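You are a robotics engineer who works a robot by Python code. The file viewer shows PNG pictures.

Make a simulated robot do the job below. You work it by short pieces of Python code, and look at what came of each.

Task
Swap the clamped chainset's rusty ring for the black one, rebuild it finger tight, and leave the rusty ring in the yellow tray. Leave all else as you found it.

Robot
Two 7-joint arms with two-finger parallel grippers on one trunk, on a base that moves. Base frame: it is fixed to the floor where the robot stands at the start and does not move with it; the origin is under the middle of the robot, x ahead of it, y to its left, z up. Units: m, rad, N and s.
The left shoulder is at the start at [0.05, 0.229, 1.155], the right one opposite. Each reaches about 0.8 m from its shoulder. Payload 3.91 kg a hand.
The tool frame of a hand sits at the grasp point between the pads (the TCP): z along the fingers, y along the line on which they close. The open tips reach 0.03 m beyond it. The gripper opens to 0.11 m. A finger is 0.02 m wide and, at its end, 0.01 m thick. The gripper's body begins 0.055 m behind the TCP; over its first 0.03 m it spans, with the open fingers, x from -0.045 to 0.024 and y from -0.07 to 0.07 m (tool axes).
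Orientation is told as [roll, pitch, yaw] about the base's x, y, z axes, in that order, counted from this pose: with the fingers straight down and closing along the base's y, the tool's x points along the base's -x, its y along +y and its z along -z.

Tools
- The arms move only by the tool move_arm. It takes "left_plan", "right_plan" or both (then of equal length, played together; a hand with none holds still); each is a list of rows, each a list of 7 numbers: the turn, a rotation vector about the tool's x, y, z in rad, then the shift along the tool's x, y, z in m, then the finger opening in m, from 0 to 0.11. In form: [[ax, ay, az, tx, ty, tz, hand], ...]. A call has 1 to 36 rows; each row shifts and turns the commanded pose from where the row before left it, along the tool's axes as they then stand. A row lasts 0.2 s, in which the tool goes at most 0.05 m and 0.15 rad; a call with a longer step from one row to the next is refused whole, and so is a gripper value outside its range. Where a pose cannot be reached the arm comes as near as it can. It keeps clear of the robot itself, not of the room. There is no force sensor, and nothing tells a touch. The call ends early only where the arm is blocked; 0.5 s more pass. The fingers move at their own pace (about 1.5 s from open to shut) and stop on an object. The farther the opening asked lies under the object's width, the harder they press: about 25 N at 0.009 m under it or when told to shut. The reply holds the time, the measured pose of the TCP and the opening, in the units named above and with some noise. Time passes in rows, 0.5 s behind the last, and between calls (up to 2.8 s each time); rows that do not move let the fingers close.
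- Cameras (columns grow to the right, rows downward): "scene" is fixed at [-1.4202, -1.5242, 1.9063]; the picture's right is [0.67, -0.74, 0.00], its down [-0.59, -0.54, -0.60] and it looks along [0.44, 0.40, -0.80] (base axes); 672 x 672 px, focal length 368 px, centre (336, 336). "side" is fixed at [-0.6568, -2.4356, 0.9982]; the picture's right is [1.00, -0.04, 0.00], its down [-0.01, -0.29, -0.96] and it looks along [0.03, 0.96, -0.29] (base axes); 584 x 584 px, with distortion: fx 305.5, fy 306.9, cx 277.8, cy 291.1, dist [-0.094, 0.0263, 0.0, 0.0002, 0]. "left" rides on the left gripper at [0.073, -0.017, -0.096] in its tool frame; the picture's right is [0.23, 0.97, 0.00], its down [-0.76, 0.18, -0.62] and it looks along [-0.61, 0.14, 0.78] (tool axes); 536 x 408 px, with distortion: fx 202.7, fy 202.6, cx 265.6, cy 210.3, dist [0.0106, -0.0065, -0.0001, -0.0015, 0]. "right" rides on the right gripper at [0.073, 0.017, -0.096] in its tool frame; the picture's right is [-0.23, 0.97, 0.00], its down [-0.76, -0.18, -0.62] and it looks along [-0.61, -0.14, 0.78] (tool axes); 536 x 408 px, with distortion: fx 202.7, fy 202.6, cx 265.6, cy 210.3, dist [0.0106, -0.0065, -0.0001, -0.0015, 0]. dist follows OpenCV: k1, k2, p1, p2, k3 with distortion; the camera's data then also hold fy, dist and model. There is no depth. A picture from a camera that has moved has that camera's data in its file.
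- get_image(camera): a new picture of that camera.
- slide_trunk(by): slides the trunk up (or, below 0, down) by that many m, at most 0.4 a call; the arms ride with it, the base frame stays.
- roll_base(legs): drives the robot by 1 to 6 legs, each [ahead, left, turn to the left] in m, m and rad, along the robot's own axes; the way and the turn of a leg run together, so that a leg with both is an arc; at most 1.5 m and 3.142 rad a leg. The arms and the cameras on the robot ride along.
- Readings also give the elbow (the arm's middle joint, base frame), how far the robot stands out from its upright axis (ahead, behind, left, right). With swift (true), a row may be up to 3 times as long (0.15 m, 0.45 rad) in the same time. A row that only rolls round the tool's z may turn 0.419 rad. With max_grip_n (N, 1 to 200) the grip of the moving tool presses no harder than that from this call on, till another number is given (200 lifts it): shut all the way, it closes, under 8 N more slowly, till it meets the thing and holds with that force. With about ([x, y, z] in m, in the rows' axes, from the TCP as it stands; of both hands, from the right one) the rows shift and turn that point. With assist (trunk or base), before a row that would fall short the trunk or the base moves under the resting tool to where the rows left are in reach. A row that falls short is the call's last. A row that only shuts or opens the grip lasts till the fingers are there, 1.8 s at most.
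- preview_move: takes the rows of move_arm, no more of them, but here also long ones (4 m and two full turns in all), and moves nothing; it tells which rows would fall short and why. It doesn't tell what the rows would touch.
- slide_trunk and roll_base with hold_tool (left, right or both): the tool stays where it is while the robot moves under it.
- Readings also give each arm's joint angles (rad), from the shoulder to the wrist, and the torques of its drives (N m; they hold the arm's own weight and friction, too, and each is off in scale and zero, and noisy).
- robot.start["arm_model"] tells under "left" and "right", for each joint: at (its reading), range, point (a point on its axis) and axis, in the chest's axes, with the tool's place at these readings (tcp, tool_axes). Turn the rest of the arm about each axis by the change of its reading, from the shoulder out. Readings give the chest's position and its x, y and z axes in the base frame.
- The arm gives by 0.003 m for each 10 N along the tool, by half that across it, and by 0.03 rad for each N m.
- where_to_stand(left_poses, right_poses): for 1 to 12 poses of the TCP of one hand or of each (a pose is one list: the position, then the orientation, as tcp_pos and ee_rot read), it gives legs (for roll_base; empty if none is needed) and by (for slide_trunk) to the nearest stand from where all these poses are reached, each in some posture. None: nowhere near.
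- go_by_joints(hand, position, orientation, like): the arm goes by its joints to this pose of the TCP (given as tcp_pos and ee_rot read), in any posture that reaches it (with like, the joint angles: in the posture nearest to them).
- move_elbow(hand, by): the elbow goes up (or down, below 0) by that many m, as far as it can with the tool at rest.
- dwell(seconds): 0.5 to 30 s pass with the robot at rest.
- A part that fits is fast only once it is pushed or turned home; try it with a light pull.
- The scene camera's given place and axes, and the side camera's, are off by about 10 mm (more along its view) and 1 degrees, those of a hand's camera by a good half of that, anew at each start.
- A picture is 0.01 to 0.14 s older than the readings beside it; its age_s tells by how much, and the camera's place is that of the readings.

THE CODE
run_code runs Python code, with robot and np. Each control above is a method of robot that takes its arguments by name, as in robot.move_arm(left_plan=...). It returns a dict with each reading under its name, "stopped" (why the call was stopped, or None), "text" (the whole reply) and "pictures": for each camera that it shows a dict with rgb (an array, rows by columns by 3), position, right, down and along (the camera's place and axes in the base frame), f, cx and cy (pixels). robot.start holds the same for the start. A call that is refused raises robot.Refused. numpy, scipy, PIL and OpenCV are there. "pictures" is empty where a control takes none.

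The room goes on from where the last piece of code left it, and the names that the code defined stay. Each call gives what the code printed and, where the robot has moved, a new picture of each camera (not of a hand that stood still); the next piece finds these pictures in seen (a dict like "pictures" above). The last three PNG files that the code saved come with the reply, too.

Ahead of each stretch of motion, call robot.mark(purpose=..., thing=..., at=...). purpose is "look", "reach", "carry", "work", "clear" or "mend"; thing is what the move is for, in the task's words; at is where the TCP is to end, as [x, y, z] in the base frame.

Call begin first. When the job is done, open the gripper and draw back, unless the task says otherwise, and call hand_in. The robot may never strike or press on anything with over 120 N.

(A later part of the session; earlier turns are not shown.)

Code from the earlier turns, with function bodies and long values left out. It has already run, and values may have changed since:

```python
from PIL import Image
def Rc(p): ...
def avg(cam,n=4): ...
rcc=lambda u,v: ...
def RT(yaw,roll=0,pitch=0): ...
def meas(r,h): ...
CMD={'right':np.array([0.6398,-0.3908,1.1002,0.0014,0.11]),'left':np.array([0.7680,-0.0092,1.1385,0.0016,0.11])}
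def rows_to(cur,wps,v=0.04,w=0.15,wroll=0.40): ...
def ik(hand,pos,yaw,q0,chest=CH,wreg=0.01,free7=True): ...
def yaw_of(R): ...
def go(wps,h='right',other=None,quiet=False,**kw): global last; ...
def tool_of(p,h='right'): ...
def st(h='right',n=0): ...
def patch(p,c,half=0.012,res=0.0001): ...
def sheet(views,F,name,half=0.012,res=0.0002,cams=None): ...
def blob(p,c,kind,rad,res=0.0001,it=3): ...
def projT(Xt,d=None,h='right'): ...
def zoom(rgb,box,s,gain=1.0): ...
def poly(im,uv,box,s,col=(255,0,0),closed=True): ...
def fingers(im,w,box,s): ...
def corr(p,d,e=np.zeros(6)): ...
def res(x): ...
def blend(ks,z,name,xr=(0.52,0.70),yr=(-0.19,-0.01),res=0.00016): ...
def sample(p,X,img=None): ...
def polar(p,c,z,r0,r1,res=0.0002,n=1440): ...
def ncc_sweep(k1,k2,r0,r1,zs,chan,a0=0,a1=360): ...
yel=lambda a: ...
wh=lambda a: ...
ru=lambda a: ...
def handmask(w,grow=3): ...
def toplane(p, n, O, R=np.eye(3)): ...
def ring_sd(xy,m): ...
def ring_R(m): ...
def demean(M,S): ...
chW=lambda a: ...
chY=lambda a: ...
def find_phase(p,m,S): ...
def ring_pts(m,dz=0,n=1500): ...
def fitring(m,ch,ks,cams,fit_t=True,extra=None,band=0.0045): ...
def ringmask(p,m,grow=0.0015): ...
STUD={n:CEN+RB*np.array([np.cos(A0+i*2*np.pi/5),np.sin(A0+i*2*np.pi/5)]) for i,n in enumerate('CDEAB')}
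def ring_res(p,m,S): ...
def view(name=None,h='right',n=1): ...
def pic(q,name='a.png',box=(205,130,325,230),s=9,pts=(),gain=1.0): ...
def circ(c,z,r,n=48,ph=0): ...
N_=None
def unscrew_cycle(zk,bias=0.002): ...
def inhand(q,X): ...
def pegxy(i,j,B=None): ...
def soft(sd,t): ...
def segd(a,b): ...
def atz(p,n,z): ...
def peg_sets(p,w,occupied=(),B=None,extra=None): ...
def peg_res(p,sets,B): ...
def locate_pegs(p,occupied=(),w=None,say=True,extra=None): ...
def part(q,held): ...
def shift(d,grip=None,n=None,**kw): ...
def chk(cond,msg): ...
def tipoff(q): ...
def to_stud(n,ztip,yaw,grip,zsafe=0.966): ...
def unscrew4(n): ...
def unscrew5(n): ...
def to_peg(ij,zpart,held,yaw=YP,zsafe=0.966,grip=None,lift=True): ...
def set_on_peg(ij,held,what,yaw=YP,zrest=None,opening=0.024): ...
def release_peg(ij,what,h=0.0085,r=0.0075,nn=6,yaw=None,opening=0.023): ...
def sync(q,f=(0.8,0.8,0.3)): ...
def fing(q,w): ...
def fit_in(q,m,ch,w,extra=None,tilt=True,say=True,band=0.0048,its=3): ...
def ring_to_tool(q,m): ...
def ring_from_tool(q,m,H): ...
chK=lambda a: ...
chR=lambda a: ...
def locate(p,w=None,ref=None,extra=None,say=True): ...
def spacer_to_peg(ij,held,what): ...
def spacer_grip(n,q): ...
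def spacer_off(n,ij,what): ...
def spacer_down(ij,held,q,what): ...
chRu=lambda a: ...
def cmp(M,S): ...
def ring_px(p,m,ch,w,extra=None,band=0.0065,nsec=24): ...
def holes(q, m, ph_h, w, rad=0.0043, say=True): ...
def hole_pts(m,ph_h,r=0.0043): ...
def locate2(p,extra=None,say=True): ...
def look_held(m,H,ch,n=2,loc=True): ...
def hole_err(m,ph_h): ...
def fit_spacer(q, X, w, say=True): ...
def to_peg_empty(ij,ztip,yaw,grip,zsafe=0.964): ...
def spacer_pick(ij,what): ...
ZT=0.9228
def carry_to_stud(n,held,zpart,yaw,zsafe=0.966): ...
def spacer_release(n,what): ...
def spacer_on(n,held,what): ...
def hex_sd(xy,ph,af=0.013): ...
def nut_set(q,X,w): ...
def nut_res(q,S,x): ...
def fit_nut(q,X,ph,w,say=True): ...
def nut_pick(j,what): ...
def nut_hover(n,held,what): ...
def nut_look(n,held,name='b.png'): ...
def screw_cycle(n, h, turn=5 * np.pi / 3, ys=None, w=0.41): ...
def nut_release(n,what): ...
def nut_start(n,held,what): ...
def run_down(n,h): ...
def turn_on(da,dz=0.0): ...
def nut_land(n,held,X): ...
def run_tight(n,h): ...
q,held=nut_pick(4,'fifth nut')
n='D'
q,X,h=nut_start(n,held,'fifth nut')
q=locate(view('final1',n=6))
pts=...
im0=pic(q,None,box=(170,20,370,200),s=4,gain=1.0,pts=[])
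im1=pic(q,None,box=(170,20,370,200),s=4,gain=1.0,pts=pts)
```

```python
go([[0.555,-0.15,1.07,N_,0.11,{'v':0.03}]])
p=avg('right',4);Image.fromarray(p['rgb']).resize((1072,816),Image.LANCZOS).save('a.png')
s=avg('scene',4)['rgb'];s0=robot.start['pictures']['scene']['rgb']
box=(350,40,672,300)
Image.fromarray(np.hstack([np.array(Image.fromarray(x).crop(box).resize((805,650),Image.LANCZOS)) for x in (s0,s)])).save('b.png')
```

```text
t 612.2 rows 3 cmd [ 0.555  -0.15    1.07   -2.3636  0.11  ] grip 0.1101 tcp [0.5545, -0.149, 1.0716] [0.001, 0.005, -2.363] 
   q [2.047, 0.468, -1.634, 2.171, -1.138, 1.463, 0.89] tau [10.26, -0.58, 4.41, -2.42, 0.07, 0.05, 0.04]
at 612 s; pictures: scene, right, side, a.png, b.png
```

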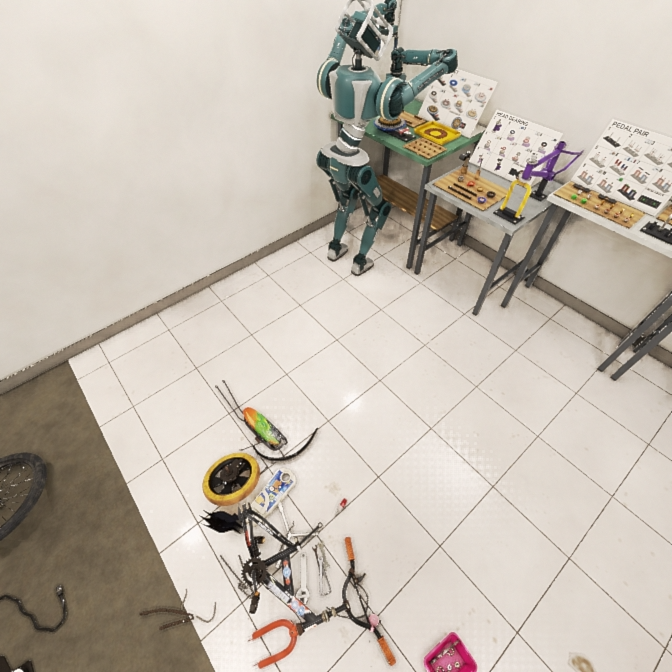

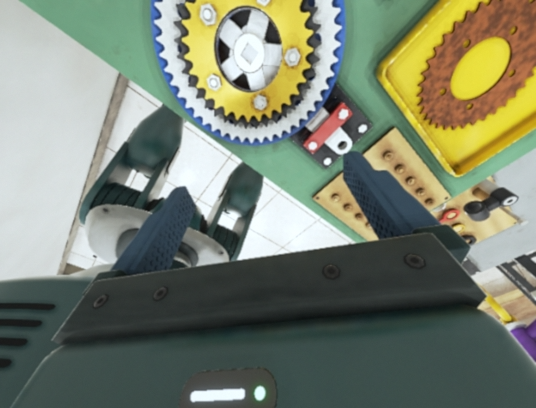

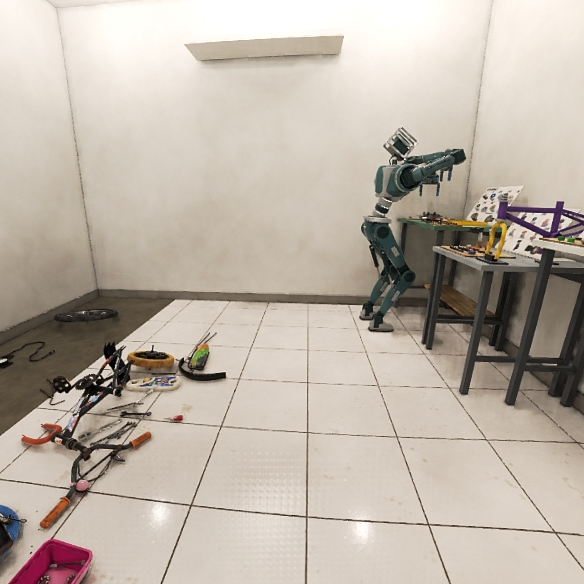

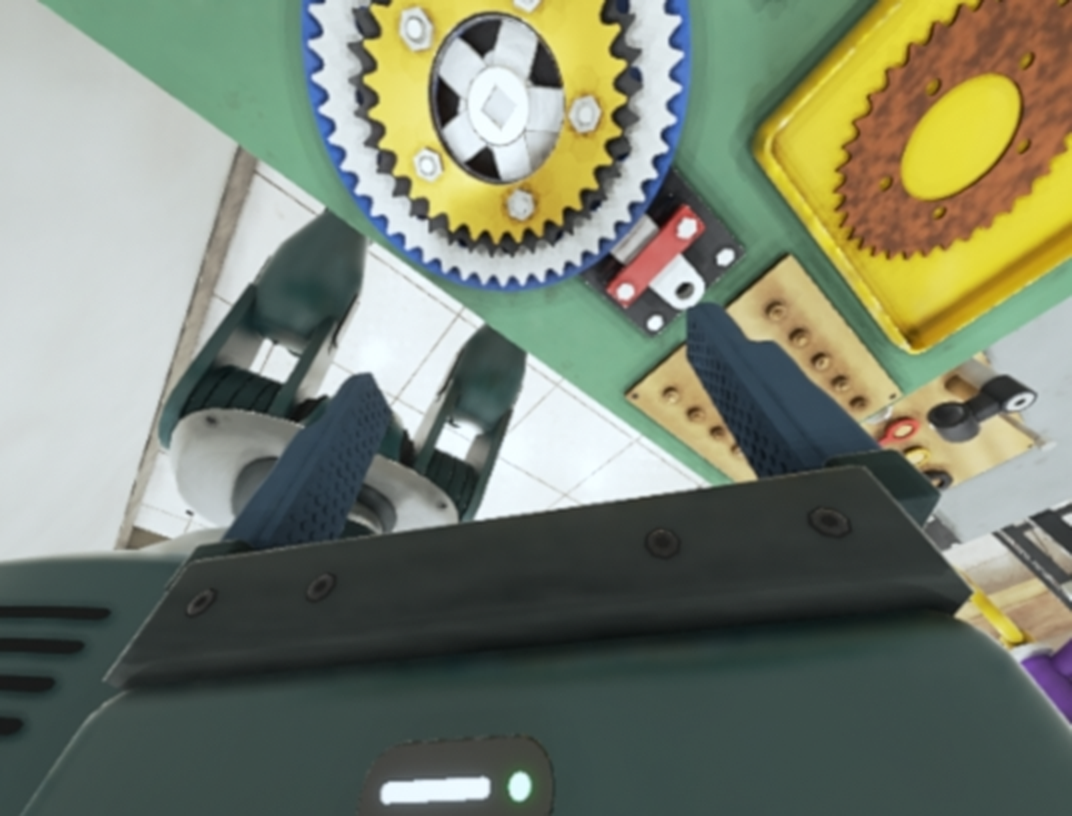

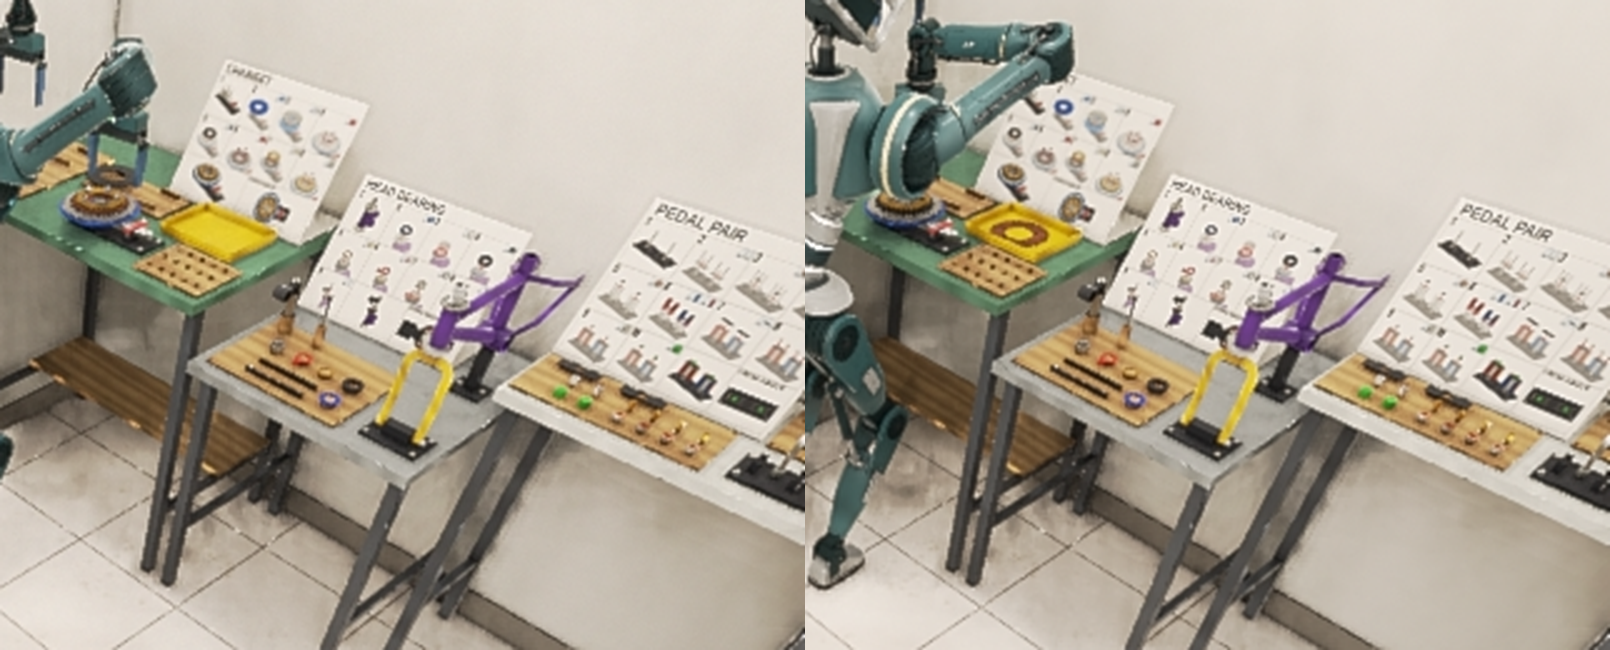

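Request:
hand_in()

```text
Handed in.
```

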